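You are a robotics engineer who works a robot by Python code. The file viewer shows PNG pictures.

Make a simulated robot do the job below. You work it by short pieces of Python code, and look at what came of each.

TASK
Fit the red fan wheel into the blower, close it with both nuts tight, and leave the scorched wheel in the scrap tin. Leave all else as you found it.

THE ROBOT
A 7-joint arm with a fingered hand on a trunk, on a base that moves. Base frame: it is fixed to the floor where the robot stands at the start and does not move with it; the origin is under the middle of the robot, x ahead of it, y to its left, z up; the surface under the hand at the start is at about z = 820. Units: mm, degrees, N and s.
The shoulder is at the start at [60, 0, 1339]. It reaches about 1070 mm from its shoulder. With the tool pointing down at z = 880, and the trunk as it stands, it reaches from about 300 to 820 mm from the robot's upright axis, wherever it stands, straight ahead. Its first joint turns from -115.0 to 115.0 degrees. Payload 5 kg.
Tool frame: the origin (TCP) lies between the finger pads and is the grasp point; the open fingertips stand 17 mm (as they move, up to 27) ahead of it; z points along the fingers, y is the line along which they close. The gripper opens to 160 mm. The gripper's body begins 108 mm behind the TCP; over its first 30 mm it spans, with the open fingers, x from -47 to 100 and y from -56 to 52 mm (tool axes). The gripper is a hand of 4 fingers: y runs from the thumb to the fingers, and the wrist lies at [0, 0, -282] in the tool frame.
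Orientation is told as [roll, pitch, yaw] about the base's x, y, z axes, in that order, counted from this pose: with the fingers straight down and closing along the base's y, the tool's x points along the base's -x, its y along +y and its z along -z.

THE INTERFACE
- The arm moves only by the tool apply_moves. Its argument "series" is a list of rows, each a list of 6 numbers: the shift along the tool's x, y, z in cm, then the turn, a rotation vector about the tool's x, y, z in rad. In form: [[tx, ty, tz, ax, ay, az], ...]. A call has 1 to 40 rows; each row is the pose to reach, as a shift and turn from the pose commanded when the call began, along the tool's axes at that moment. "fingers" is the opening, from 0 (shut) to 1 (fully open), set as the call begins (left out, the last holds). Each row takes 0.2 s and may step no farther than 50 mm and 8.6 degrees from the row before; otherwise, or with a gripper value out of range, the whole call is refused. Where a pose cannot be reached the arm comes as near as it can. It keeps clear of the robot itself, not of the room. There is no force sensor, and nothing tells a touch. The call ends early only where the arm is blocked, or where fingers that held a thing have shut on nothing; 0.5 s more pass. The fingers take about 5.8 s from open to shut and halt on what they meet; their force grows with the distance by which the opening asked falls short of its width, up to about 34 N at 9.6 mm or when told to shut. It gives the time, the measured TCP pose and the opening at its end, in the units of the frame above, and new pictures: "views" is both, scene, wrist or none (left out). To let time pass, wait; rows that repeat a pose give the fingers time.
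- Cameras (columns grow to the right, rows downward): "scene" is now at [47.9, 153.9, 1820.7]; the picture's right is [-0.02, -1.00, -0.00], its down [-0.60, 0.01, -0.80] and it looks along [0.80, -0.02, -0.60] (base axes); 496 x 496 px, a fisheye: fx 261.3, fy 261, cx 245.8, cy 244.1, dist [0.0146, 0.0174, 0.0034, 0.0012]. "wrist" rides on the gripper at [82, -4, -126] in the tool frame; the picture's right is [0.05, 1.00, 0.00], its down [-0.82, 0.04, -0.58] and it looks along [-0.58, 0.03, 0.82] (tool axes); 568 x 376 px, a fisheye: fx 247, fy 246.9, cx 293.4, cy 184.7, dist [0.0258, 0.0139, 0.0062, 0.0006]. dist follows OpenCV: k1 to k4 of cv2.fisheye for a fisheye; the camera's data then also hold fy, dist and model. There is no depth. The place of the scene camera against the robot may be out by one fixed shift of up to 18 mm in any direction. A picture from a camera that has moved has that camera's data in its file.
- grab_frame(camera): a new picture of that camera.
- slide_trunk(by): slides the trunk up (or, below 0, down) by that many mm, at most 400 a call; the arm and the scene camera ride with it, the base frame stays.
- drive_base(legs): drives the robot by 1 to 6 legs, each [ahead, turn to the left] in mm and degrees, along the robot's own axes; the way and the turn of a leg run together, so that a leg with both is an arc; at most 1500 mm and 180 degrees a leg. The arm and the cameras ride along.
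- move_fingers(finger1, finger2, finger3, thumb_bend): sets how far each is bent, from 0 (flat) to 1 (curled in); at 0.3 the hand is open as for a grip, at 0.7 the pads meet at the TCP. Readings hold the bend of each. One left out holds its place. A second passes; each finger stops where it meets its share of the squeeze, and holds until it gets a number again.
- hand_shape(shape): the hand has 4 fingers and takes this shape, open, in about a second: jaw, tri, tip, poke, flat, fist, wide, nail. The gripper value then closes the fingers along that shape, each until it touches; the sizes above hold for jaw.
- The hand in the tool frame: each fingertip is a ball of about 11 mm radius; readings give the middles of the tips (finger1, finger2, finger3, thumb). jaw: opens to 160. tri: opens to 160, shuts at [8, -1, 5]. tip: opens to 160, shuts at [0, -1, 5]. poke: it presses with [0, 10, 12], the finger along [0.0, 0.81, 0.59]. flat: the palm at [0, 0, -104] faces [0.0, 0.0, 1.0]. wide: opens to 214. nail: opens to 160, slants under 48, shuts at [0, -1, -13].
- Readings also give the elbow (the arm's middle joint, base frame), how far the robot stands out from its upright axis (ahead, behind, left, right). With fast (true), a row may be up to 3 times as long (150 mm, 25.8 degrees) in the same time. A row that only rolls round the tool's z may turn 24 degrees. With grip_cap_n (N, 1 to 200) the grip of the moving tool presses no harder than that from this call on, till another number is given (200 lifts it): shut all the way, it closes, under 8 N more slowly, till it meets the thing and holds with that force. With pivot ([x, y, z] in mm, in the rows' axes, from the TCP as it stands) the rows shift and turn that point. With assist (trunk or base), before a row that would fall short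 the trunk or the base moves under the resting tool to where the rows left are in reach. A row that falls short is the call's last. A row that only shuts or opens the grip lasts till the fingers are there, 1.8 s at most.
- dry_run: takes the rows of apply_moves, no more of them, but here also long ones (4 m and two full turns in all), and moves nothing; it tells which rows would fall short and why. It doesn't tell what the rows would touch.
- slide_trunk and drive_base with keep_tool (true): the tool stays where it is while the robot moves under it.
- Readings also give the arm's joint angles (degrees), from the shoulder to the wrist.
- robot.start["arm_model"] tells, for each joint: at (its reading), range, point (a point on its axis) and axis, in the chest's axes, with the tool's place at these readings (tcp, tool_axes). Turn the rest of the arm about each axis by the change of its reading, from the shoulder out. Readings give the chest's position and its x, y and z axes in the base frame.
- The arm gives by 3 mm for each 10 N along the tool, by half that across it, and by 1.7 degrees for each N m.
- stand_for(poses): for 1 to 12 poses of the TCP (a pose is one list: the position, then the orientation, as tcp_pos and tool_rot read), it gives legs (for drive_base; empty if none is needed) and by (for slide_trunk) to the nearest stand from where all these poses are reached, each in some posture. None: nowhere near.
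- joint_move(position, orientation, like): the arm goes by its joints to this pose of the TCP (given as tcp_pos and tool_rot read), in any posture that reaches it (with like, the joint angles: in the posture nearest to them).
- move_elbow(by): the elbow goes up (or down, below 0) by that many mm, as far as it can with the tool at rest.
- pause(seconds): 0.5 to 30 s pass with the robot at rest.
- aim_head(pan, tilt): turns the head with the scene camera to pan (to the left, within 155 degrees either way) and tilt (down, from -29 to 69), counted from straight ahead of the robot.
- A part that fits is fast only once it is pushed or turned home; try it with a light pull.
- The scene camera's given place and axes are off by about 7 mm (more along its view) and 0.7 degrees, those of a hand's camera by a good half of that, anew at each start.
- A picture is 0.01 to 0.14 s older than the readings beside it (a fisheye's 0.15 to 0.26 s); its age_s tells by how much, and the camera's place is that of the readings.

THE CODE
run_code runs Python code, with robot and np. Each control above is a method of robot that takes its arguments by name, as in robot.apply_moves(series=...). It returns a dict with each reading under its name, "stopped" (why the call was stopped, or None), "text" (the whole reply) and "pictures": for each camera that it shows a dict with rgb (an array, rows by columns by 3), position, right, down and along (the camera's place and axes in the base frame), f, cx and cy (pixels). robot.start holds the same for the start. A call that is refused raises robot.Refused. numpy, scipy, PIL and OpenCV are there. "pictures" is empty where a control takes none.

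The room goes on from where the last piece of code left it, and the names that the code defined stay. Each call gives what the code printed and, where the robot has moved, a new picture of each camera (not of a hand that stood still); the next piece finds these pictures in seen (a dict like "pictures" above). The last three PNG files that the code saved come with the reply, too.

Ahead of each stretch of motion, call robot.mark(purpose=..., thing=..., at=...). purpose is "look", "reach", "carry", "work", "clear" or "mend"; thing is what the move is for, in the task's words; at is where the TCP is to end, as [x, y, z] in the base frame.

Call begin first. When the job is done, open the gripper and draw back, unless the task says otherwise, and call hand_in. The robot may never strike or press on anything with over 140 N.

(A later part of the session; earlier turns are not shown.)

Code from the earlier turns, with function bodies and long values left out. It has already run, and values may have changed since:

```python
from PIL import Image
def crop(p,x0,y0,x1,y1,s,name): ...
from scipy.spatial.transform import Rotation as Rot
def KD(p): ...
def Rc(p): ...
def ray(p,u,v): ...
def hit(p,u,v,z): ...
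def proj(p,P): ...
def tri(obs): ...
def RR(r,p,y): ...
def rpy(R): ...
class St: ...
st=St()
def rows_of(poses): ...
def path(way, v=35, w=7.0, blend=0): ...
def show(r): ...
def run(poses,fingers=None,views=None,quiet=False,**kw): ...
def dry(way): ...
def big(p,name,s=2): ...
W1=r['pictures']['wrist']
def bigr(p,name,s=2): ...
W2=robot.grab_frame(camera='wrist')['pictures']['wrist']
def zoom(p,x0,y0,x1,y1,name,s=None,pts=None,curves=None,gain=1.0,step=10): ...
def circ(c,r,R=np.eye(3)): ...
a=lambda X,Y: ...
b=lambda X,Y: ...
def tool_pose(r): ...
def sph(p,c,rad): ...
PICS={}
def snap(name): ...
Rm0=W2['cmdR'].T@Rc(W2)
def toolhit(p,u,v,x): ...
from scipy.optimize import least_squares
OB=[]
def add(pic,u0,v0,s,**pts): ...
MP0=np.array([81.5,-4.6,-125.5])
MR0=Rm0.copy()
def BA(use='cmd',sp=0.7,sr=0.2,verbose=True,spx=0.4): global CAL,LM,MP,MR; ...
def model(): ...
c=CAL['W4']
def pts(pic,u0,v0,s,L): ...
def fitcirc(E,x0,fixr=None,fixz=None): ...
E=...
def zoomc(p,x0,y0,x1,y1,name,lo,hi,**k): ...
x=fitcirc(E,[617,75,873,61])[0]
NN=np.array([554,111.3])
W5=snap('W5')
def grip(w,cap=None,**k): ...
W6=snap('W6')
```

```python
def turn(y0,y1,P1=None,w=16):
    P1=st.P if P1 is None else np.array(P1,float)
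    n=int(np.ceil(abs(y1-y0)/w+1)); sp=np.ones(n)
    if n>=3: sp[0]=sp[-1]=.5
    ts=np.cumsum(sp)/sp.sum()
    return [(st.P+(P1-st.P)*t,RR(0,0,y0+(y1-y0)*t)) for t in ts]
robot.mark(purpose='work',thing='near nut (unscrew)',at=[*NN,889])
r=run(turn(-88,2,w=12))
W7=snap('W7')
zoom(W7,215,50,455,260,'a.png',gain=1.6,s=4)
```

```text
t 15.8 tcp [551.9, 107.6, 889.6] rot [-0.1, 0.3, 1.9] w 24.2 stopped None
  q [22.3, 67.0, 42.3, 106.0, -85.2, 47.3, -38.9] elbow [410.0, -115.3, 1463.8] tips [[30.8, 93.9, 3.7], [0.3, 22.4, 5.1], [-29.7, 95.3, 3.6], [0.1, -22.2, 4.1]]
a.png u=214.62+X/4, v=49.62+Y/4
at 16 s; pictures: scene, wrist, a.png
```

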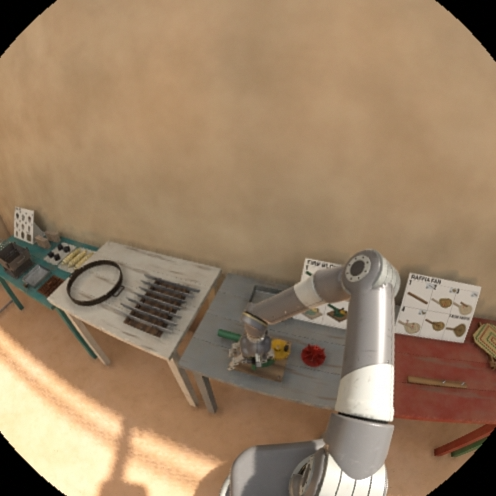

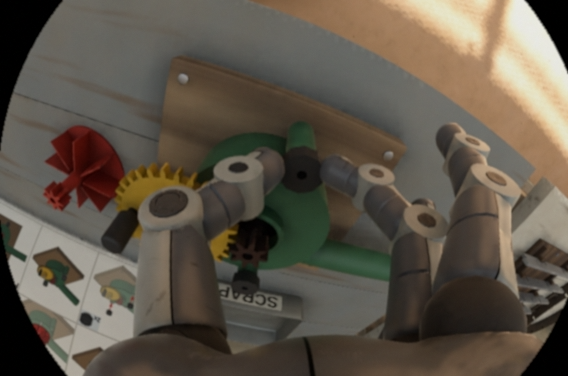

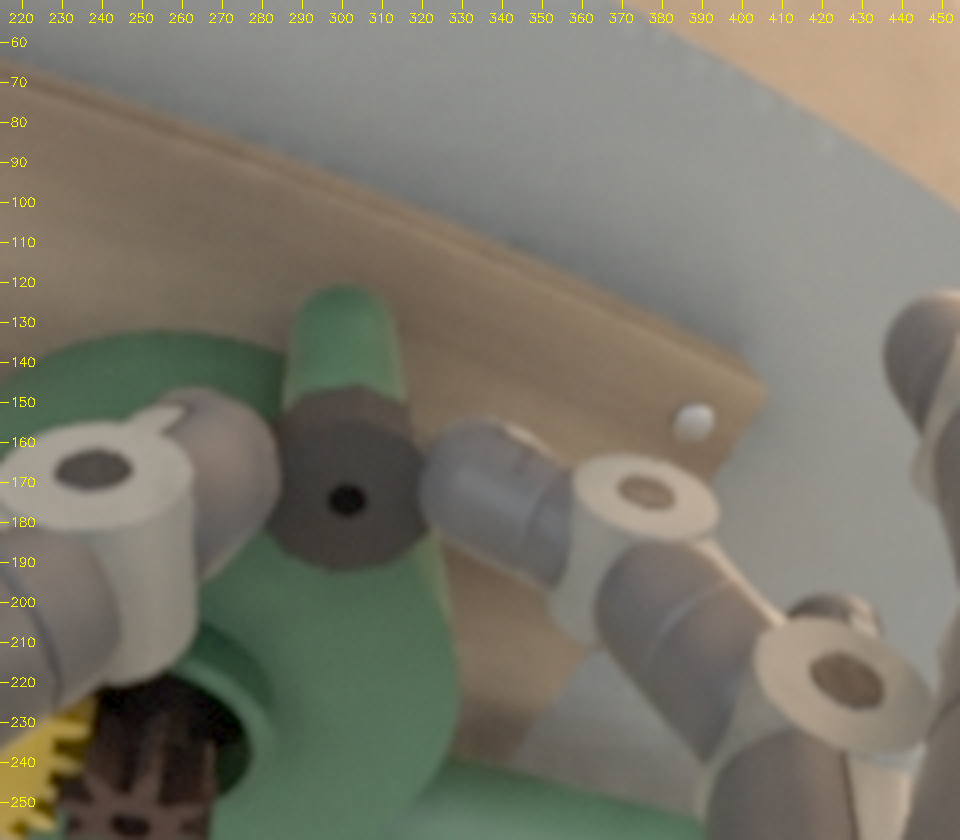

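```python
add('W5',214.62,49.62,4,s1=(127,653),nutN=(354,490))
add('W7',214.62,49.62,4,s2=(694,423))
print(st.last['text'])
print(seen['wrist'].keys())
zoom(W6,270,135,335,200,'a.png',gain=2.2,s=10)
zoom(W7,270,135,335,200,'b.png',gain=2.2,s=10)
im=np.hstack([np.array(Image.open('a.png')),np.array(Image.open('b.png'))]);Image.fromarray(im).save('a.png')
zoom(W7,30,50,300,320,'b.png',gain=1.6,s=4)
zoom(W5,240,10,510,340,'c.png',gain=1.6,s=3)
```

```text
time: 15.8
tcp_pos: [551.9, 107.6, 889.6]
tool_rot: [-0.1, 0.3, 1.9]
grip_width: 24.2
shape: tip
bend: [0.27, 0.65, 0.27, 0.65]
fingertips: [[30.8, 93.9, 3.7], [0.3, 22.4, 5.1], [-29.7, 95.3, 3.6], [0.1, -22.2, 4.1]]
joint angles: [22.3, 67.0, 42.3, 106.0, -85.2, 47.3, -38.9]
elbow: [410.0, -115.3, 1463.8]
joints allow a turn about the tool's z of: [320.0, -130.0]
trunk travel left (down, up): [-948.0, 42.0]
robot x, y, heading: [-2.3, -1.5, 0.0]
stands out: [620.0, 302.0, 345.0, 345.0]
chest position: [-0.1, -1.4, 1338.4]
chest axes: [[1.0, -0.0003, 0.0001], [0.0003, 1.0, 0.0007], [-0.0001, -0.0007, 1.0]]
head pan, tilt: [-1.3, 36.8]
dict_keys(['position', 'right', 'down', 'along', 'f', 'cx', 'cy', 'fy', 'dist', 'model', 'age_s', 'rgb'])
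a.png u=269.55+X/10, v=134.55+Y/10
b.png u=269.55+X/10, v=134.55+Y/10
b.png u=29.62+X/4, v=49.62+Y/4
c.png u=239.67+X/3, v=9.67+Y/3
at 16 s; pictures: a.png, b.png, c.png
```

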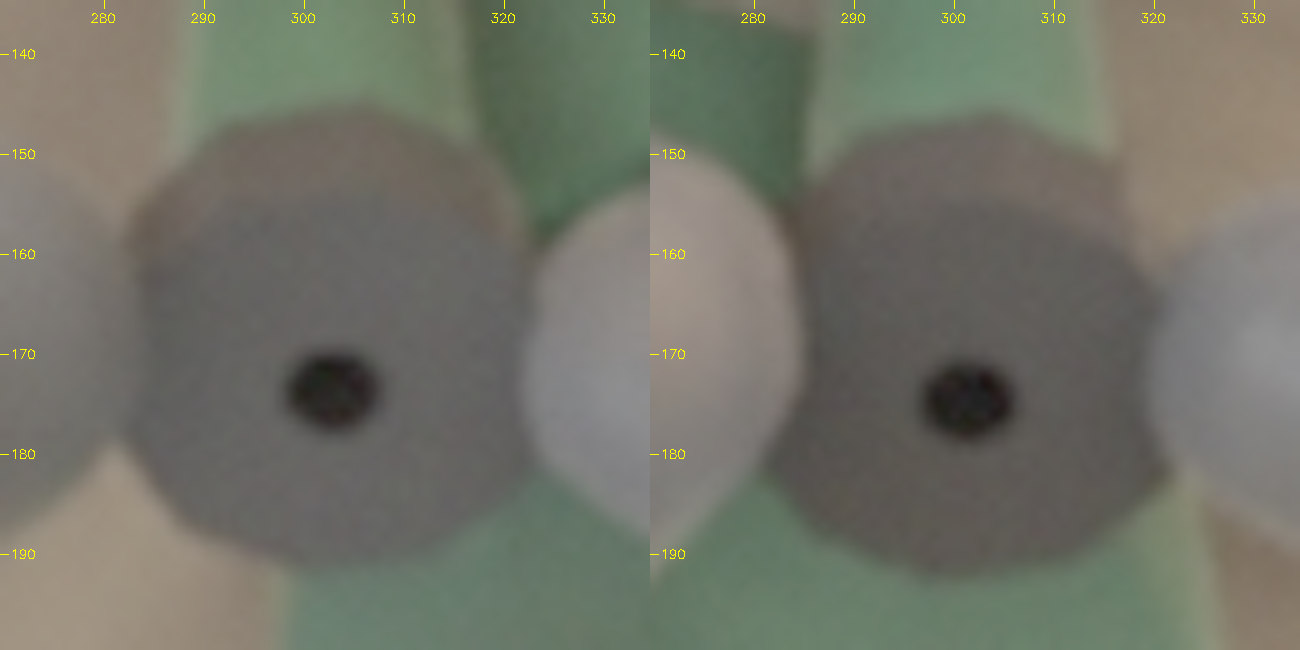

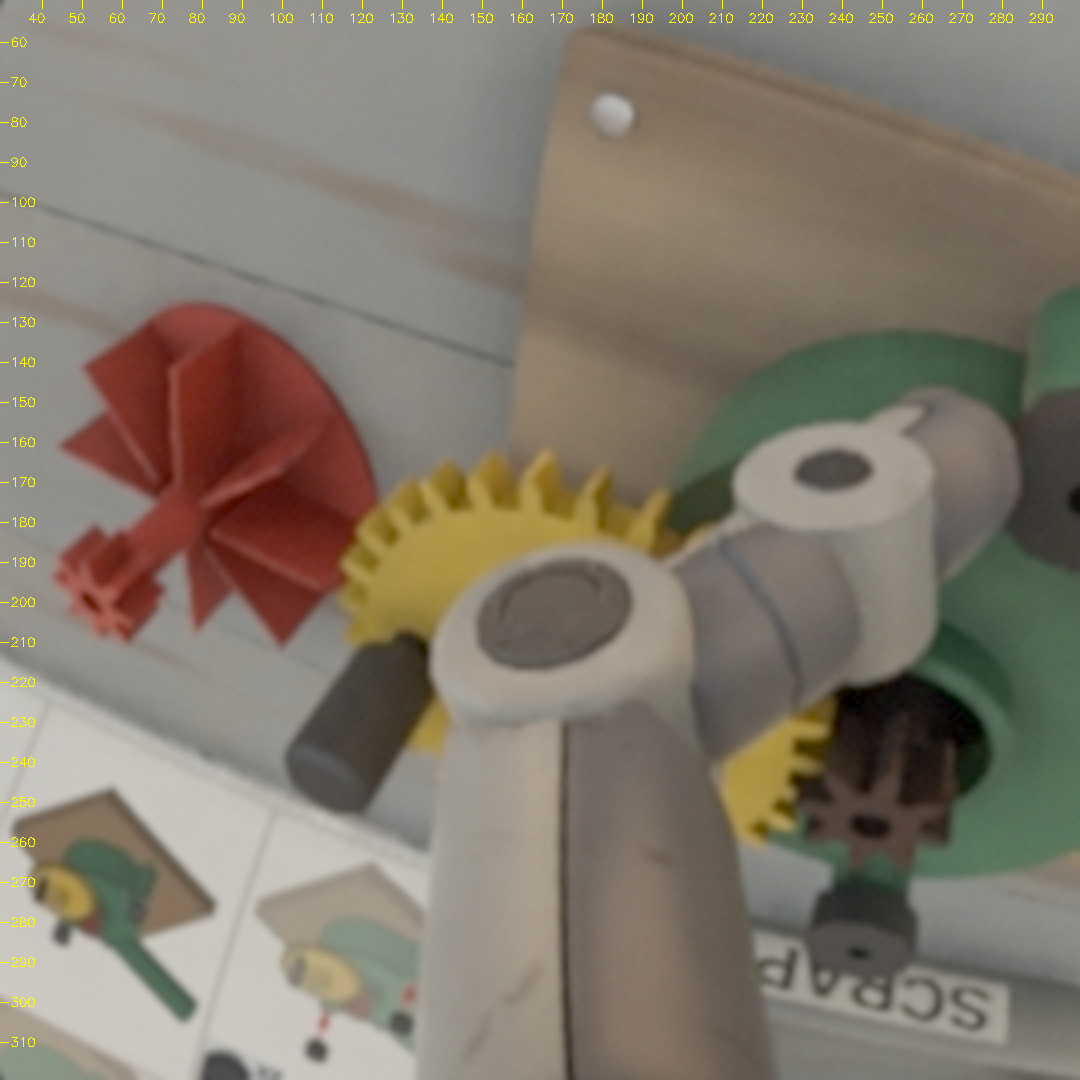

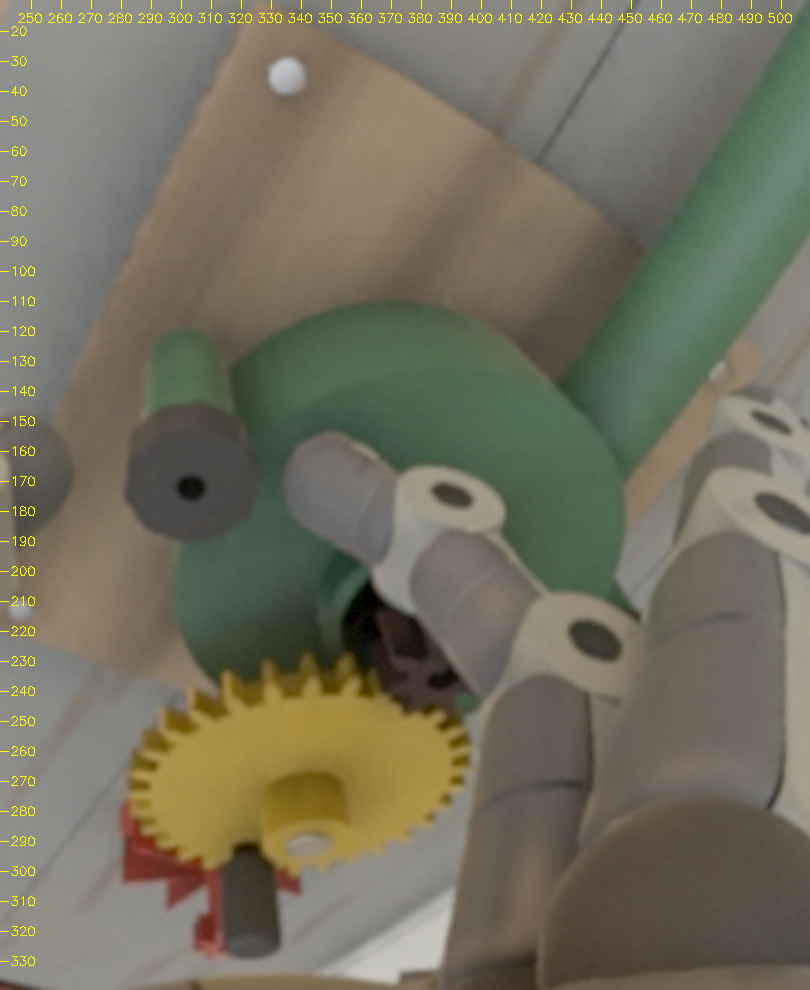

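```python
add('W5',239.67,9.67,3,s2=(287,76),hub=(308,843),crank=(254,944))
add('W7',29.62,49.62,4,s1=(612,115),red=(94,602),nutF=(858,952),pin=(869,826),crank=(323,780))
r=run(turn(2,120,[*NN,889.8],w=16))
W8=snap('W8'); print(r['bend'])
zoom(W8,30,0,568,340,'a.png',gain=1.6,s=2,step=20)
zoom(W8,270,135,335,200,'b.png',gain=2.2,s=10)
```

```text
t 17.9 tcp [557.7, 107.2, 889.5] rot [-0.2, 0.3, 119.9] w 24.2 stopped None
  q [23.9, 68.4, 44.5, 105.7, -88.4, 49.4, -156.5] elbow [409.4, -124.5, 1453.3] tips [[30.8, 93.9, 3.7], [0.3, 22.4, 5.1], [-29.7, 95.3, 3.6], [0.1, -22.2, 4.1]]
[0.27, 0.65, 0.27, 0.65]
a.png u=29.75+X/2, v=-0.25+Y/2
b.png u=269.55+X/10, v=134.55+Y/10
at 18 s; pictures: scene, wrist, a.png, b.png
```

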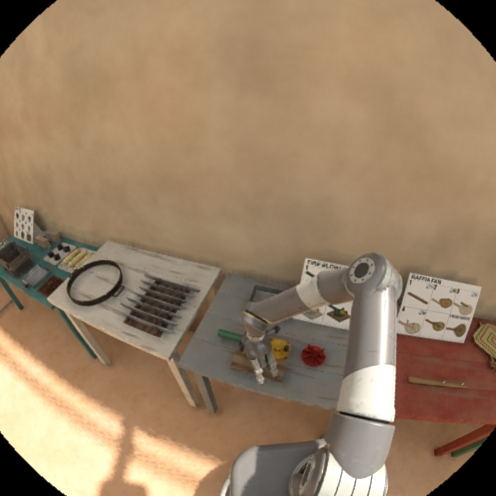

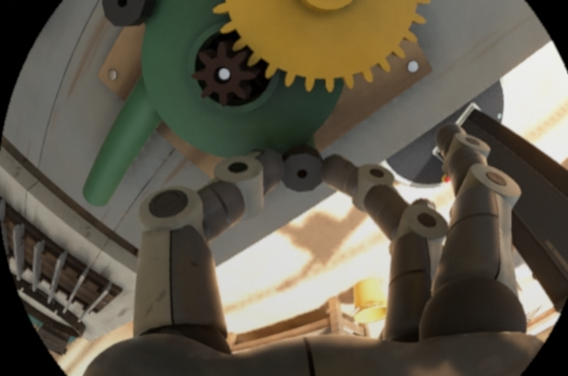

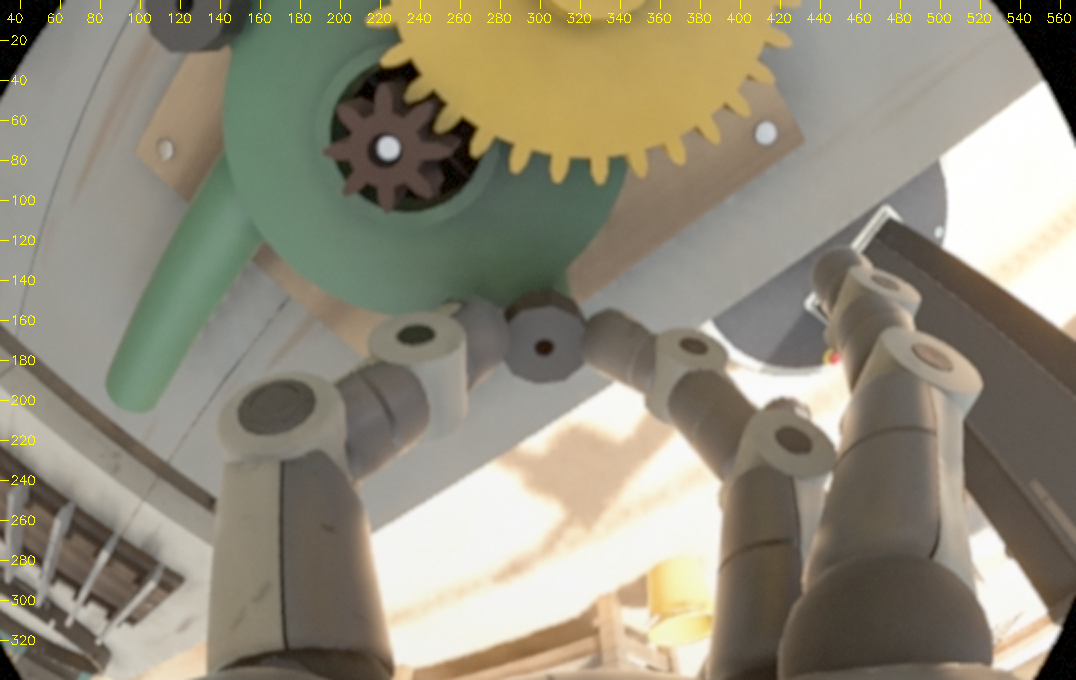

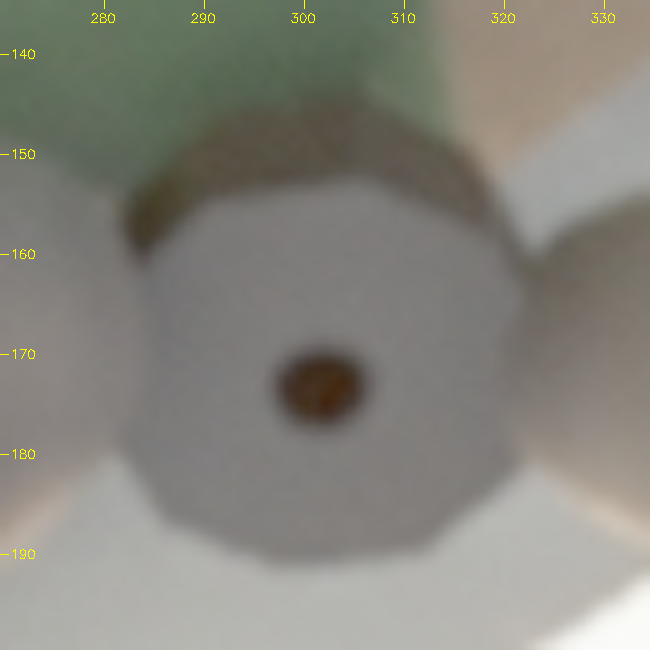

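```python
W1['last']=dict(tcp_pos=[540.0,-171.0,984.9],tool_rot=[-0.1,0.3,-18.8]);W2['last']=dict(tcp_pos=[574.6,40.3,984.3],tool_rot=[-0.1,-0.2,-18.9])
for k,p in PICS.items():
    P,R=tool_pose(p['last']); print(k,R.T@(p['position']-P),np.degrees(Rot.from_matrix(R.T@Rc(p)@Rm0.T).as_rotvec()))
zoom(W8,90,0,440,110,'a.png',gain=1.2,s=4)
```

```text
W1 [  79.8    -6.35 -125.17] [-0.17  0.11  0.16]
W2 [  80.22   -6.38 -125.47] [-0.1  0.2  0.1]
W2b [  80.22   -6.38 -125.47] [-0.1  0.2  0.1]
W3 [  80.76   -2.14 -126.  ] [-0.08  0.1  -0.03]
W4 [  79.7    -2.78 -126.73] [-0.19  0.23  0.  ]
W5 [  79.94   -4.21 -126.92] [-0.19  0.18  0.09]
W6 [  80.16   -4.31 -126.78] [-0.22  0.09  0.06]
W7 [  80.88   -5.56 -125.87] [-0.04  0.    0.06]
W8 [  83.5    -5.88 -127.54] [-0.19 -0.02  0.06]
a.png u=89.62+X/4, v=-0.38+Y/4
at 18 s; pictures: a.png
```

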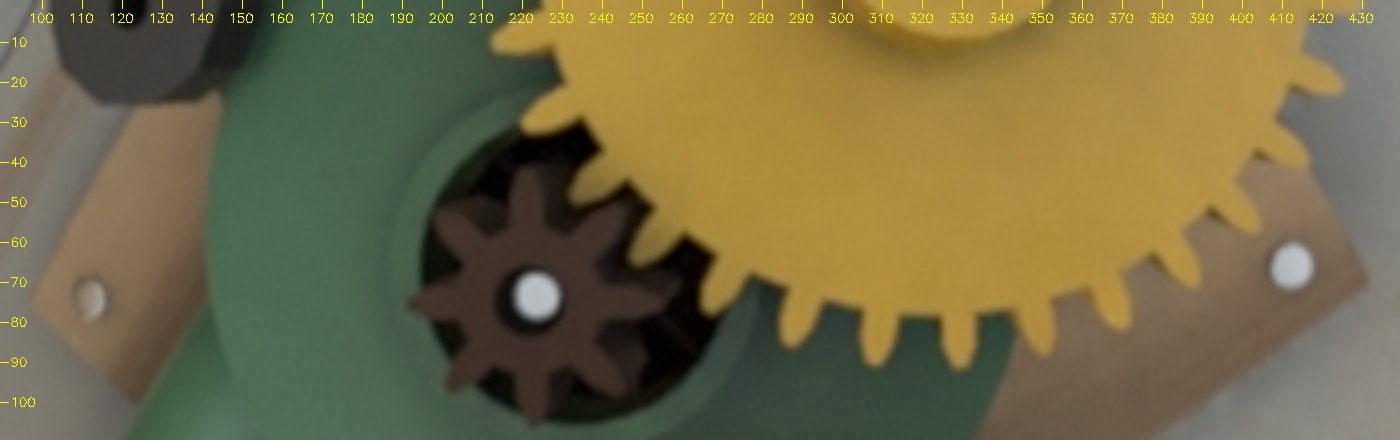

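```python
add('W8',89.62,-.38,4,s3=(90,298),s1=(1292,266),pin=(530,301),c1=(1370,281),c3=(31,304),nutF=(128,12))
BA('rep')
for k,c in CAL.items(): print(k,c['P']-c['cmdP'],c['P']-np.array(c['last']['tcp_pos']),rpy(c['R']))
for k,(u,v) in dict(W7=(301.35,174.75),W8=(301.65,173.35)).items():
    c=CAL[k]; zs=np.arange(880,895,.1); d=[np.linalg.norm(hit(c,u,v,z)[:2]-LM['nutN'][:2]) for z in zs]; z=zs[np.argmin(d)]
    print(k,z,min(d),c['R'].T@(hit(c,u,v,z)-c['P']))
c=CAL['W5'];print(c['R'].T@(LM['nutN']-c['P']))
```

```text
rep cost 97.1090981721607 mount [  78.92   -7.27 -125.44] [ 0.47 -0.42 -0.33] sd [0.67 0.62 2.5  0.12 0.15 0.23]
  W1 [-0.25  0.25 -0.26 -0.12  0.1   0.26]
  W2 [ 0.29 -2.42  0.34 -0.22 -0.02  0.28]
  W3 [-0.57  0.31 -0.56  0.3   0.04  0.47]
  W4 [-0.47 -0.25  1.02 -0.04 -0.17 -0.04]
  W5 [ 1.28  0.47  1.19 -0.07 -0.07  0.23]
  W7 [ 0.16  0.66 -0.68 -0.07 -0.03 -2.65]
  W8 [-0.18 -0.13 -0.76  0.03  0.26 -3.74]
  c1 [491.96   2.85 822.65] [0.63 0.58 2.72]
  c3 [747.86 141.86 824.33] [1.55 0.93 3.21]
  crank [589.67 -15.99 930.98] [0.59 0.71 2.61]
  hub [600.31  15.26 914.09] [0.49 0.56 2.61]
  nutF [692.62  60.98 888.84] [0.84 0.72 2.74]
  nutN [557.15 108.49 888.47] [0.41 0.43 2.66]
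  pin [620.6   72.21 902.87] [0.47 0.47 2.65]
  red [ 606.76 -150.09  875.64] [1.07 0.88 2.73]
  s1 [509.91  11.81 825.49] [0.56 0.53 2.7 ]
  s2 [572.74 188.8  825.42] [0.62 0.62 2.93]
  s3 [730.07 133.27 825.55] [1.27 0.82 3.06]
rms 0.26507419089148404 [('W2', 's3', [0.9, -0.2])]
W1 [ 0.62 -2.76 -0.85] [ 0.62 -1.76 -0.75] [ -0.08   0.47 -18.7 ]
W2 [ 0.15 -4.01 -0.66] [ 0.55 -4.31  0.04] [ -0.2   -0.09 -18.72]
W3 [ 1.86  1.22 -0.7 ] [ 1.76 -1.08 -0.2 ] [   0.04    0.37 -109.5 ]
W4 [1.31 0.24 1.93] [ 1.81 -1.46  1.93] [  0.06   0.09 -88.04]
W5 [ 0.81 -0.18  1.27] [ 2.01 -0.68  2.37] [ -0.04   0.01 -87.96]
W7 [-1.28 -3.98  0.27] [ 0.82 -0.28 -0.33] [-0.13  0.27 -0.81]
W8 [ 5.31 -5.45  1.05] [ 1.61 -1.35  1.35] [  0.2    0.13 116.1 ]
W7 887.9000000000018 0.15397617432616806 [-4.41  1.08  1.35]
W8 889.6000000000022 0.403827185803975 [-3.31  1.18  1.25]
[-2.71  2.25  1.8 ]
at 18 s; pictures: none, as the robot has not moved
```

```python
def blob(p,u,v,rad=7,dark=False):
    g=p['rgb'].astype(float)[...,2] if not dark else -p['rgb'].astype(float).mean(2)
    for it in range(4):
        yy,xx=np.mgrid[0:g.shape[0],0:g.shape[1]]; d=np.hypot(xx-u,yy-v); m=d<=rad
        bg=np.median(g[(d>rad)&(d<rad+2)]); w=np.clip((g-bg)/(g[m].max()-bg)-.35,0,.3)*m
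        u,v=(w*xx).sum()/w.sum(),(w*yy).sum()/w.sum()
    return u,v
W8b=snap('W8b')
for q in (W8,W8b): print(q['age_s'],blob(q,413,66,8),blob(q,224,74,8),q['position'])
```

```text
0.241 (np.float64(412.6502374910535), np.float64(66.09610254408224)) (np.float64(223.8631199475639), np.float64(73.48306751147038)) [ 603.7   38.1 1017.5]
0.241 (np.float64(412.6557040439897), np.float64(66.08951068420686)) (np.float64(223.8696793549597), np.float64(73.4849990624414)) [ 603.7   38.1 1017.5]
at 18 s; pictures: none, as the robot has not moved
```

```python
st.last=robot.pause(seconds=0.5); show(st.last)
W8b=snap('W8b')
for q in (W8,W8b): print(q['age_s'],blob(q,413,66,8),blob(q,224,74,8),q['position'])
```

```text
t 18.4 tcp [557.7, 107.2, 889.5] rot [-0.2, 0.2, 119.8] w 24.2 stopped None
  q [23.9, 68.4, 44.5, 105.7, -88.4, 49.4, -156.4] elbow [409.4, -124.5, 1453.3] tips [[30.8, 93.9, 3.7], [0.3, 22.4, 5.1], [-29.7, 95.3, 3.6], [0.1, -22.2, 4.1]]
0.241 (np.float64(412.6502374910535), np.float64(66.09610254408224)) (np.float64(223.8631199475639), np.float64(73.48306751147038)) [ 603.7   38.1 1017.5]
0.218 (np.float64(416.6666976484803), np.float64(74.54782042940793)) (np.float64(232.93195118779258), np.float64(67.36731619559562)) [ 603.6   38.1 1017.5]
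at 18 s; pictures: scene, wrist
```

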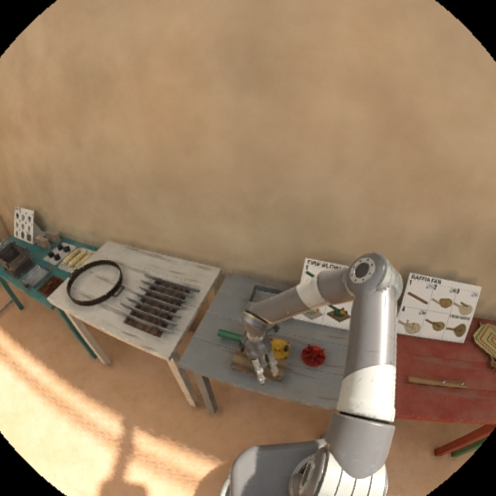

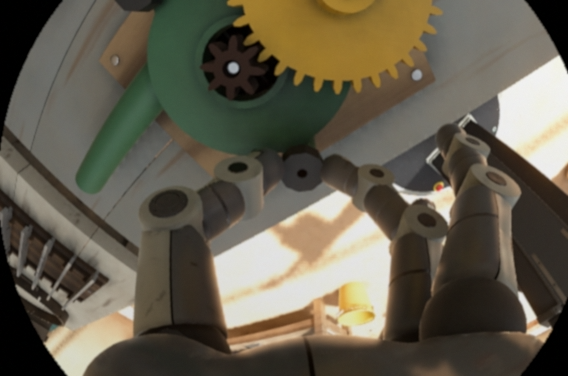

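```python
LAG=dict(W1=[7.2,15.2,0,0,0,-.65],W2=[2.5,15,0,0,0,0],W3=[-.5,2.2,-1.25,0,0,-3.8],W4=[-1,2.5,-5,0,0,2.75],W5=[-.2,-.1,-4.3,0,0,0],W7=[0,0,0,0,0,5.6],W8=[0,0,0,0,0,7.4])
def BA(sp=0.6,sr=0.1,verbose=True,spx=0.35):
    global MP,MR,LM,CAL
    pics=sorted({o[0] for o in OB}); names=sorted({o[1] for o in OB if sum(q[1]==o[1] for q in OB)>1})
    obs=[o for o in OB if o[1] in names]
    X0=[tri([(PICS[o[0]],o[2],o[3]) for o in obs if o[1]==n])[0] for n in names]
    def cams(x):
        mp=MP0+x[:3]; mr=Rot.from_rotvec(np.radians(x[3:6])).as_matrix()@MR0; C={}
        for i,k in enumerate(pics):
            p=PICS[k]; e=x[6+7*i:12+7*i]-(x[12+7*i]+.2)*np.array(LAG.get(k,[0]*6))
            R=Rc(p)@MR0.T; P=p['position']-R@MP0
            R=Rot.from_rotvec(np.radians(e[3:])).as_matrix()@R; P=P+e[:3]
            c=dict(p); M=R@mr; c.update(position=P+R@mp,right=M[:,0],down=M[:,1],along=M[:,2],P=P,R=R); C[k]=c
        return mp,mr,C
    n0=6+7*len(pics)
    def res(x):
        mp,mr,C=cams(x); X=dict(zip(names,x[n0:].reshape(-1,3)))
        r=[(proj(C[o[0]],X[o[1]])-o[2:])/spx for o in obs]
        return np.r_[np.ravel(r),x[:3]/2.5,x[3:6]/.35,x[6:n0]/np.tile([sp]*3+[sr]*3+[.25],len(pics))]
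    s=least_squares(res,np.r_[np.zeros(n0),np.ravel(X0)],loss='soft_l1',f_scale=2)
    MP,MR,CAL=cams(s.x); LM=dict(zip(names,s.x[n0:].reshape(-1,3)))
    sd=np.sqrt(np.diag(np.linalg.inv(s.jac.T@s.jac)))
    if verbose:
        print('cost',s.cost,'mount',MP,s.x[3:6],'sd',sd[:6])
        for i,k in enumerate(pics): print(' ',k,s.x[6+7*i:12+7*i],'lag %.2f'%(s.x[12+7*i]+.2))
        for i,n in enumerate(names): print(' ',n,LM[n],sd[n0+3*i:n0+3*i+3])
        rr=s.fun[:2*len(obs)].reshape(-1,2)*spx
        print('rms',np.sqrt((rr**2).mean()),[(o[0],o[1],e.round(1).tolist()) for o,e in zip(obs,rr) if np.abs(e).max()>.8])
# given mount from the readings
A=[];bb=[];rv=[]
for k,p in list(PICS.items()):
    if k in('W2b','W6','W8b'): continue
    P,R=tool_pose(p['last']); A.append(np.c_[R,np.eye(3)[:,:2]]); bb.append(p['position']-P); rv.append(R.T@Rc(p))
sol=np.linalg.lstsq(np.vstack(A),np.hstack(bb),rcond=None)[0]; print('given mount, base offset',sol)
MP0=sol[:3].copy(); MP0[2]=-126; MR0=Rot.from_matrix(np.array(rv)).mean().as_matrix()
OB.append(('W8b','s1',*blob(W8b,416,74,8)))
zoom(W8b,90,0,440,110,'a.png',gain=1.2,s=4)
BA()
```

```text
given mount, base offset [  81.73   -4.81 -126.24    1.41   -1.62]
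a.png u=89.62+X/4, v=-0.38+Y/4
cost 36.5998873397379 mount [  78.84   -7.67 -125.95] [ 0.41 -0.2  -0.35] sd [0.67 0.51 2.5  0.08 0.11 0.23]
  W1 [-0.33  0.2  -0.34 -0.02  0.05  0.01] lag 0.14
  W2 [ 0.68 -0.12  0.74 -0.02 -0.06 -0.01] lag 0.26
  W3 [-0.96  0.   -0.02  0.14  0.02 -0.  ] lag 0.06
  W4 [-0.71 -0.23  0.88 -0.01 -0.03  0.04] lag 0.17
  W5 [ 0.96  0.21  0.23 -0.02 -0.03 -0.01] lag 0.42
  W7 [ 0.11  0.32 -0.24 -0.07 -0.01 -0.01] lag 0.57
  W8 [-0.12 -0.6  -1.04 -0.02  0.12 -0.01] lag 0.59
  W8b [ 0.36  0.16 -0.2   0.01 -0.02  0.01] lag 0.20
  c1 [490.89   2.35 821.57] [0.8  0.61 2.94]
  c3 [750.59 140.49 821.28] [1.71 0.84 3.27]
  crank [589.02 -17.36 930.53] [0.52 0.93 2.65]
  hub [599.88  13.86 913.55] [0.4  0.78 2.68]
  nutF [693.21  59.19 887.64] [0.91 0.84 2.8 ]
  nutN [556.96 107.88 888.03] [0.34 0.35 2.75]
  pin [620.43  71.08 902.44] [0.44 0.53 2.71]
  red [ 605.28 -152.13  874.82] [0.94 1.66 2.81]
  s1 [508.9   11.22 824.42] [0.67 0.57 2.91]
  s2 [573.09 188.81 824.81] [0.58 0.61 3.02]
  s3 [732.11 131.78 823.04] [1.42 0.75 3.13]
rms 0.2455856205932869 [('W2', 'c3', [-1.1, 0.3])]
at 18 s; pictures: a.png
```

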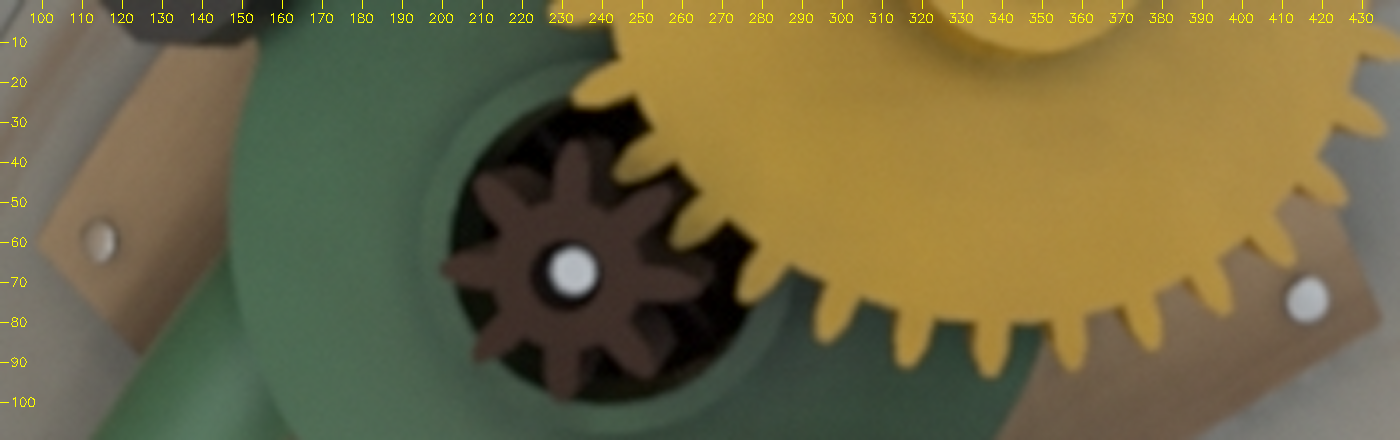

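```python
add('W8b',89.62,-.38,4,s3=(99,241),pin=(567,275),c1=(1384,320),c3=(39,243))
BA()
def on_axis(c,u,v,xy):
    d=ray(c,u,v); o=c['position']; t=((np.array(xy[:2])-o[:2])@d[:2])/(d[:2]@d[:2]); X=o+t*d; return X,np.linalg.norm(X[:2]-xy[:2])
for k in ['W5','W7','W8','W8b']:
    c=CAL[k]; u,v=blob(c,302,173.5,6,True); X,e=on_axis(c,u,v,LM['nutN']); print(k,round(u,1),round(v,1),X,round(e,1),c['R'].T@(X-c['P']),c['P']-c['cmdP'])
c=CAL['W5']
zoom(c,215,110,455,230,'a.png',curves=[sph(c,c['P']+c['R']@[0,22+11,6],11),sph(c,c['P']+c['R']@[0,-22-13,4],13)],gain=1.6)
c=CAL['W2'];w=160
zoom(c,120,110,480,230,'b.png',curves=[sph(c,c['P']+c['R']@[0,-w/2-13,4],13)]+[sph(c,c['P']+c['R']@[x,w/2+11,6],11) for x in(-30,0,30)],gain=1.6,s=4)
```

```text
cost 39.5484646985082 mount [  78.85   -7.5  -125.95] [ 0.44 -0.25 -0.38] sd [0.64 0.47 2.5  0.07 0.1  0.23]
  W1 [-0.35  0.24 -0.26 -0.01  0.05  0.02] lag 0.11
  W2 [ 0.72 -0.12  0.79 -0.03 -0.05  0.02] lag 0.25
  W3 [-0.96  0.1  -0.02  0.13  0.02 -0.  ] lag 0.06
  W4 [-0.73 -0.2   1.02 -0.01 -0.05  0.04] lag 0.17
  W5 [ 0.93  0.18  0.26 -0.02 -0.03 -0.  ] lag 0.44
  W7 [ 0.22  0.25 -0.11 -0.09 -0.01 -0.01] lag 0.56
  W8 [-0.   -0.47 -0.74 -0.03  0.15 -0.01] lag 0.58
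  W8b [ 0.16 -0.   -0.82  0.05 -0.03 -0.03] lag 0.20
  c1 [491.18   2.44 822.4 ] [0.77 0.58 2.88]
  c3 [749.83 140.57 822.13] [1.55 0.83 3.1 ]
  crank [589.16 -17.05 930.94] [0.51 0.9  2.63]
  hub [599.97  14.14 914.  ] [0.39 0.75 2.66]
  nutF [692.98  59.51 888.26] [0.9  0.82 2.76]
  nutN [557.07 107.92 888.48] [0.33 0.33 2.73]
  pin [620.43  71.31 902.9 ] [0.43 0.5  2.69]
  red [ 605.45 -151.54  875.45] [0.94 1.6  2.77]
  s1 [509.15  11.38 825.07] [0.64 0.55 2.86]
  s2 [573.09 188.66 825.37] [0.58 0.59 2.98]
  s3 [731.51 131.97 824.3 ] [1.32 0.73 3.01]
rms 0.2452140057142634 [('W2', 'c3', [-1.1, 0.2])]
W5 303.3 172.2 [556.95 107.91 888.67] 0.1 [-2.56  2.32  2.2 ] [ 0.56 -0.9   1.88]
W7 301.2 174.7 [557.07 107.96 888.33] 0.0 [-3.79  1.13  1.15] [-0.75 -4.38  0.5 ]
W8 301.7 173.3 [556.88 107.81 889.48] 0.2 [-2.71  1.32  1.04] [ 5.24 -5.37  0.73]
W8b 301.7 173.1 [557.06 107.92 889.5 ] 0.0 [-2.43  1.32  0.92] [ 5.41 -4.84  0.63]
a.png u=214.62+X/4, v=109.62+Y/4
b.png u=119.62+X/4, v=109.62+Y/4
at 18 s; pictures: a.png, b.png
```

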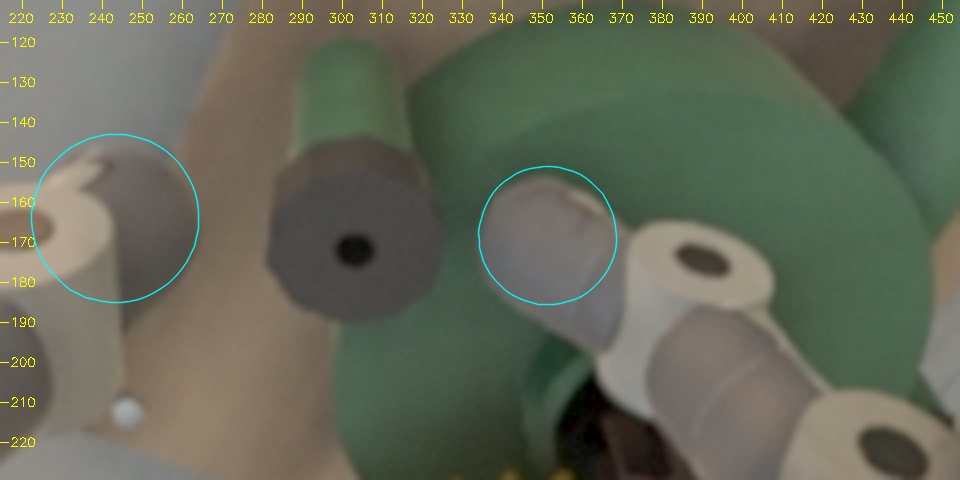

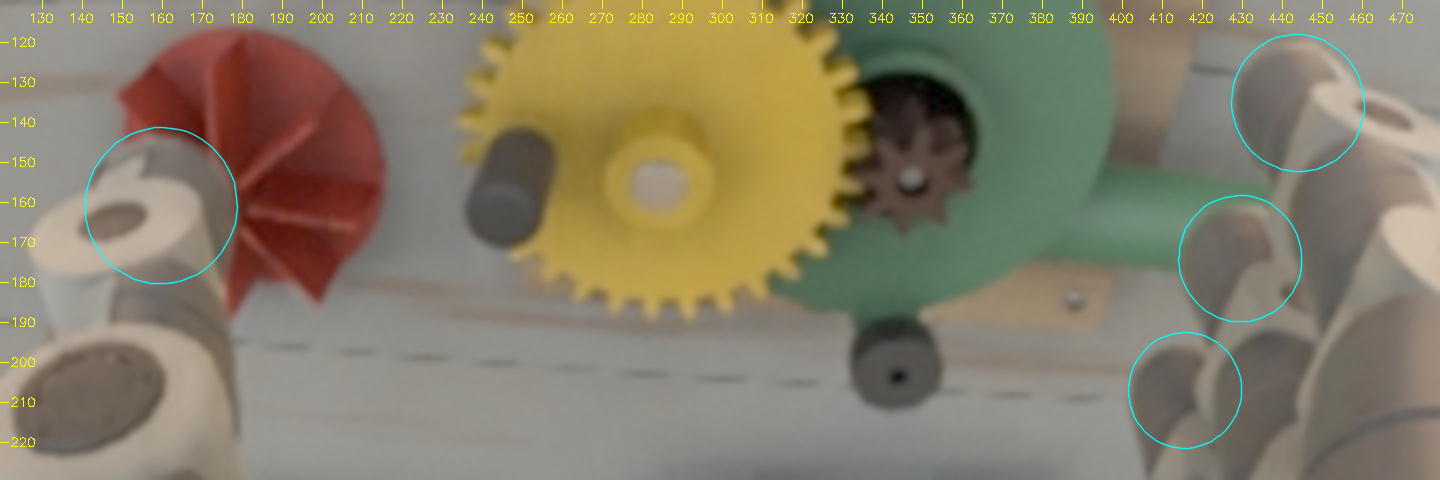

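```python
MP0[2]=-124; BA(verbose=False)
OFF=np.array([1.0,-1.0,0.3])   # fitted frame minus commanded frame
def settle(poses,n=1): return poses+[poses[-1]]*n
def cam_of(p):
    R=Rc(p)@MR0.T; P=p['position']-R@(MP0+[0,0,-2])
    c=dict(p); M=R@MR; c.update(position=P+R@MP,right=M[:,0],down=M[:,1],along=M[:,2],P=P,R=R); return c
r=run(settle(path([([558.2,107.5,893],RR(0,0,120))],v=3)))
W9=snap('W9')
for q in (W8b,W9): print(blob(q,416,74,8),blob(q,233,67,8),blob(q,302,173,6,True),q['position'])
```

```text
t 19.4 tcp [558.6, 107.0, 890.0] rot [0.0, 0.1, 119.9] w 23.2 stopped None
  q [24.1, 68.4, 44.6, 105.3, -87.7, 49.6, -157.6] elbow [408.2, -122.7, 1455.2] tips [[30.8, 93.9, 3.7], [0.4, 22.8, 5.6], [-29.7, 95.3, 3.6], [0.1, -22.2, 4.1]]
(np.float64(416.6666976484803), np.float64(74.54782042940793)) (np.float64(232.93195118779258), np.float64(67.36731619559562)) (np.float64(301.73034920572627), np.float64(173.0701453143244)) [ 603.6   38.1 1017.5]
(np.float64(416.65550063104746), np.float64(75.04766161828634)) (np.float64(234.4796919739473), np.float64(68.31284795583177)) (np.float64(302.5522526706921), np.float64(173.35791918253597)) [ 605.4   37.1 1015.7]
at 19 s; pictures: scene, wrist
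```

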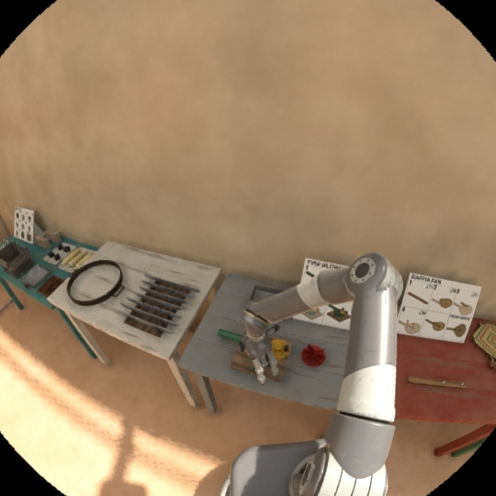

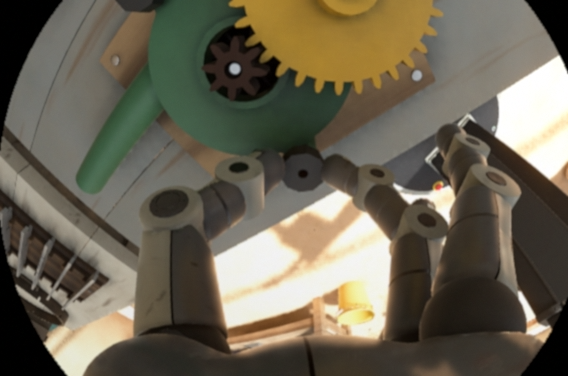

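```python
NN=np.array([556.0,108.9])
r=run([(st.P,st.R)]+turn(120,-85,[*NN,889.5],w=20),fingers=40/160)
r=grip(17,25); print(r['bend'])
W10=snap('W10'); print(blob(W10,302,171,6,True))
zoom(W10,215,50,455,260,'a.png',gain=1.6,s=4)
```

```text
t 23.3 tcp [554.9, 108.6, 890.6] rot [-0.1, 0.2, -85.2] w 40.9 stopped None
  q [20.4, 65.6, 39.9, 105.5, -81.4, 44.6, 47.2] elbow [409.5, -102.5, 1471.0] tips [[29.9, 123.8, -13.8], [0.1, 30.5, 5.4], [-29.8, 125.1, -15.1], [-0.6, -31.8, 4.8]]
t 24.6 tcp [555.1, 109.6, 888.1] rot [-0.1, 0.3, -85.0] w 27.0 stopped None
  q [20.5, 65.7, 39.9, 105.5, -81.4, 44.4, 47.1] elbow [409.5, -102.5, 1471.0] tips [[30.9, 108.9, -1.9], [-0.1, 20.9, 5.0], [-29.8, 109.1, -2.6], [0.5, -24.0, 2.6]]
[0.15, 0.65, 0.16, 0.64]
(np.float64(299.25094676476954), np.float64(170.5921337372863))
a.png u=214.62+X/4, v=49.62+Y/4
at 25 s; pictures: scene, wrist, a.png
```

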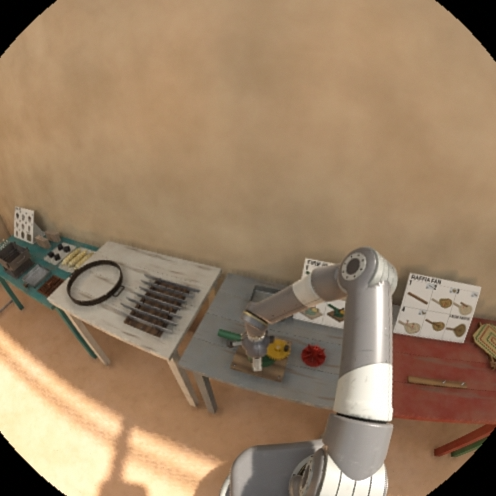

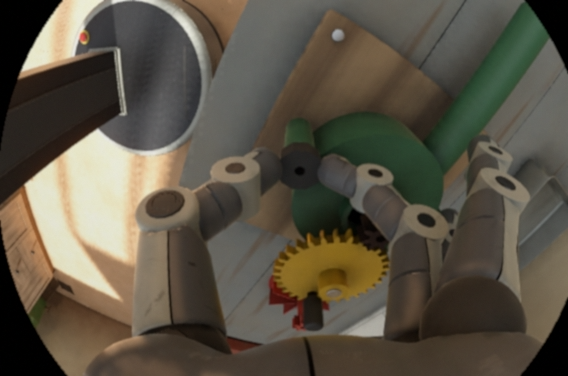

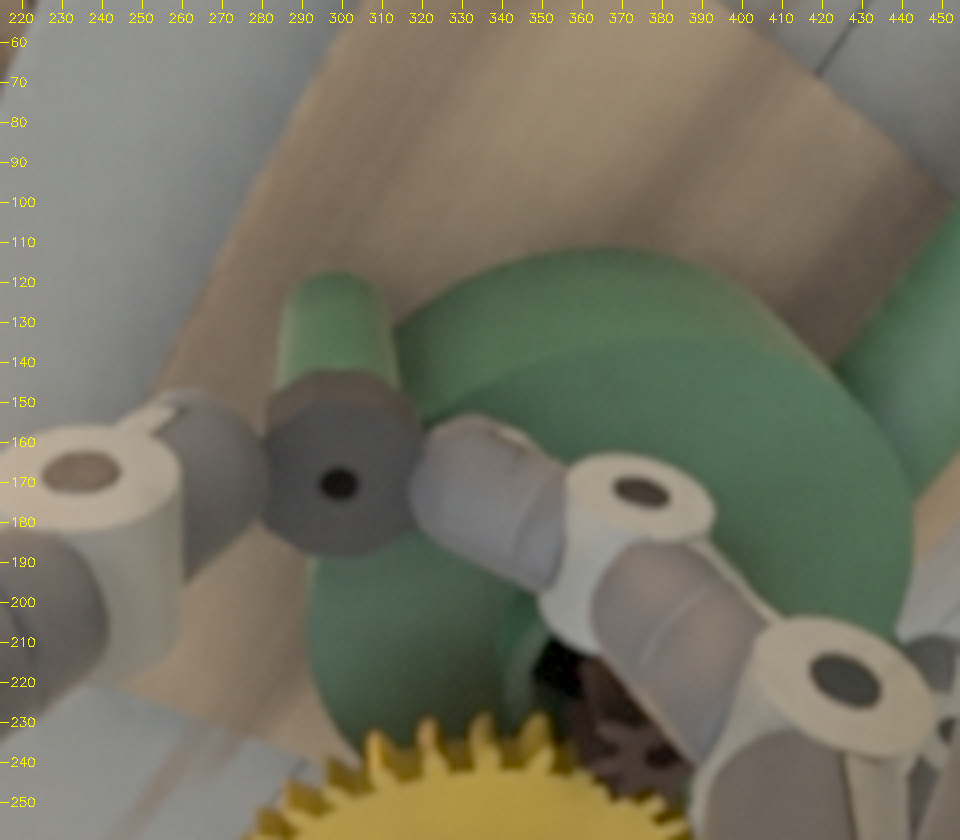

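```python
ps=turn(-85,120,[*NN,890.8],w=18)
ps+=[(np.array([*NN,893.]),RR(0,0,120))]*2
r=run(ps); print(r['bend'])
W11=snap('W11')
for q in (W9,W11): print(blob(q,416,74,8),blob(q,233,67,8),blob(q,300,171,6,True),q['position'])
```

```text
t 27.8 tcp [554.9, 108.8, 890.3] rot [0.1, 0.0, 120.1] w 26.4 stopped None
  q [23.7, 68.0, 44.2, 105.9, -87.4, 48.9, -157.0] elbow [407.8, -121.3, 1454.1] tips [[30.1, 95.0, 3.9], [-0.1, 20.9, 5.0], [-30.3, 95.2, 5.1], [0.6, -22.9, 2.8]]
[0.27, 0.65, 0.27, 0.64]
(np.float64(416.65550063104746), np.float64(75.04766161828634)) (np.float64(234.4796919739473), np.float64(68.31284795583177)) (np.float64(302.5522526706921), np.float64(173.35791918253597)) [ 605.4   37.1 1015.7]
(np.float64(414.9162629757785), np.float64(71.3829296424452)) (np.float64(230.75028770023937), np.float64(62.20458939421838)) (np.float64(299.854996870436), np.float64(169.4896724389735)) [ 601.1   38.9 1017. ]
at 28 s; pictures: scene, wrist
```

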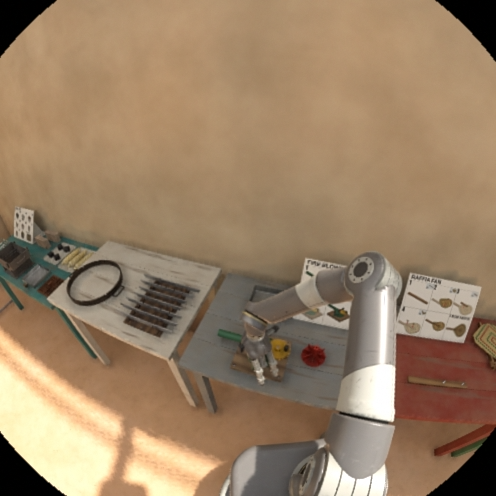

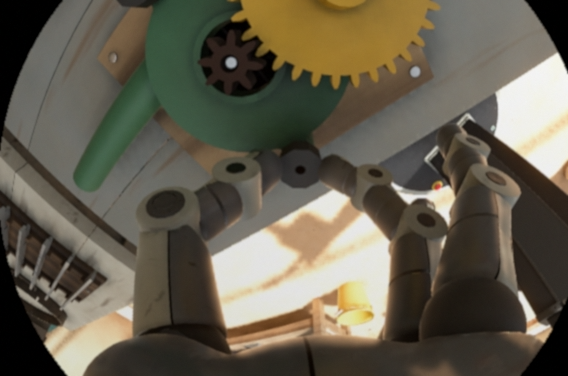

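```python
for k in['W8','W8b']: OB.append((k,'axle',*blob(PICS[k],*( (224,74) if k=='W8' else (233,67)),8)))
for k,uv in dict(W2=(347.3,153.8),W3=(371.4,140.2)).items(): OB.append((k,'axle',*blob(PICS[k],*uv,4)))
def autoadd(k,names):
    c=cam_of(PICS[k])
    for n in names:
        uv=proj(c,LM[n]); rad=max(3,247*(5 if n[0]=='s' else 3.2)/np.linalg.norm(LM[n]-c['position'])+2.5)
        b=blob(c,*uv,rad,dark=n.startswith('nut') or n=='red'); print(k,n,np.round(uv,1),np.round(np.array(b)-uv,1)); OB.append((k,n,*b))
BA(verbose=False)
autoadd('W9',['s1','s3','axle']);autoadd('W11',['s1','s3','axle']);autoadd('W10',['s2'])
BA()
for k in ['W5','W7','W8b','W9','W10','W11']:
    c=CAL[k]; u,v=blob(c,301,171.5,6,True); X,e=on_axis(c,u,v,LM['nutN']); print(k,round(u,1),round(v,1),X,round(e,1),c['R'].T@(X-c['P']),c['P']-c['cmdP'])
```

```text
W9 s1 [417.8  76.7] [-1.2 -1.7]
W9 s3 [112.6  61.5] [ 3.2 -0.9]
W9 axle [232.7  70.8] [ 1.8 -2.5]
W11 s1 [414.9  71.7] [-0.  -0.3]
W11 s3 [110.3  56.9] [3.4 1.2]
W11 axle [227.1  62.4] [ 3.6 -0.2]
W10 s2 [338.7  33.1] [-1.5  1.3]
cost 49.79141183930466 mount [  79.07   -7.47 -123.9 ] [ 0.46 -0.24 -0.3 ] sd [0.61 0.42 2.5  0.06 0.1  0.22]
  W1 [-0.3   0.19 -0.22 -0.01  0.04  0.02] lag 0.17
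  W10 [ 0.26  0.71  0.05  0.02 -0.01 -0.01] lag 0.20
  W11 [ 1.01  0.15  0.18 -0.04 -0.04 -0.11] lag 0.20
  W2 [ 0.65 -0.12  0.72 -0.03 -0.04  0.05] lag 0.27
  W3 [-1.09 -0.15 -0.19  0.11  0.03 -0.  ] lag 0.07
  W4 [-0.82 -0.46  0.79 -0.02 -0.04  0.04] lag 0.15
  W5 [ 0.83 -0.01  0.19 -0.03 -0.03  0.02] lag 0.37
  W7 [ 0.02  0.21 -0.39 -0.08 -0.01 -0.01] lag 0.56
  W8 [-0.19 -0.67 -1.05 -0.03  0.24 -0.01] lag 0.56
  W8b [-0.05 -0.26 -1.16  0.07  0.02  0.04] lag 0.20
  W9 [-0.31  0.43  0.86  0.02 -0.06 -0.02] lag 0.20
  axle [620.7   71.11 898.24] [0.4  0.47 2.7 ]
  c1 [490.7    1.91 821.3 ] [0.73 0.54 2.84]
  c3 [750.09 140.41 821.18] [1.47 0.8  3.04]
  crank [588.98 -17.6  930.31] [0.48 0.87 2.62]
  hub [599.83  13.63 913.26] [0.37 0.72 2.64]
  nutF [693.09  59.19 887.57] [0.87 0.78 2.74]
  nutN [556.85 107.72 887.68] [0.29 0.3  2.71]
  pin [620.48  71.01 902.11] [0.4  0.47 2.67]
  red [ 605.26 -152.63  874.61] [0.91 1.52 2.74]
  s1 [508.75  10.85 823.96] [0.61 0.51 2.82]
  s2 [572.9  188.63 824.59] [0.53 0.55 2.96]
  s3 [731.4  131.81 823.49] [1.24 0.7  2.93]
rms 0.241201706109205 [('W2', 'c3', [-1.1, 0.2])]
W5 303.3 172.2 [556.75 107.7  887.88] 0.1 [-2.56  2.23  4.65] [ 0.46 -1.1   3.54]
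W7 301.2 174.7 [556.84 107.83 887.65] 0.1 [-3.77  1.03  3.56] [-0.93 -4.4   2.22]
W8b 301.7 173.1 [556.89 107.75 888.62] 0.1 [-2.49  1.23  3.46] [ 5.19 -5.1   2.29]
W9 302.6 173.4 [556.99 107.82 888.35] 0.2 [-3.16  1.81  4.22] [ 1.93 -1.52 -0.43]
W10 299.3 170.6 [557.11 107.76 887.47] 0.3 [-0.16 -0.47  2.45] [ 1.57 -0.95  0.42]
W11 299.9 169.5 [556.84 107.71 889.14] 0.0 [-0.35 -0.07  4.05] [ 0.95 -1.53  0.19]
at 28 s; pictures: none, as the robot has not moved
```

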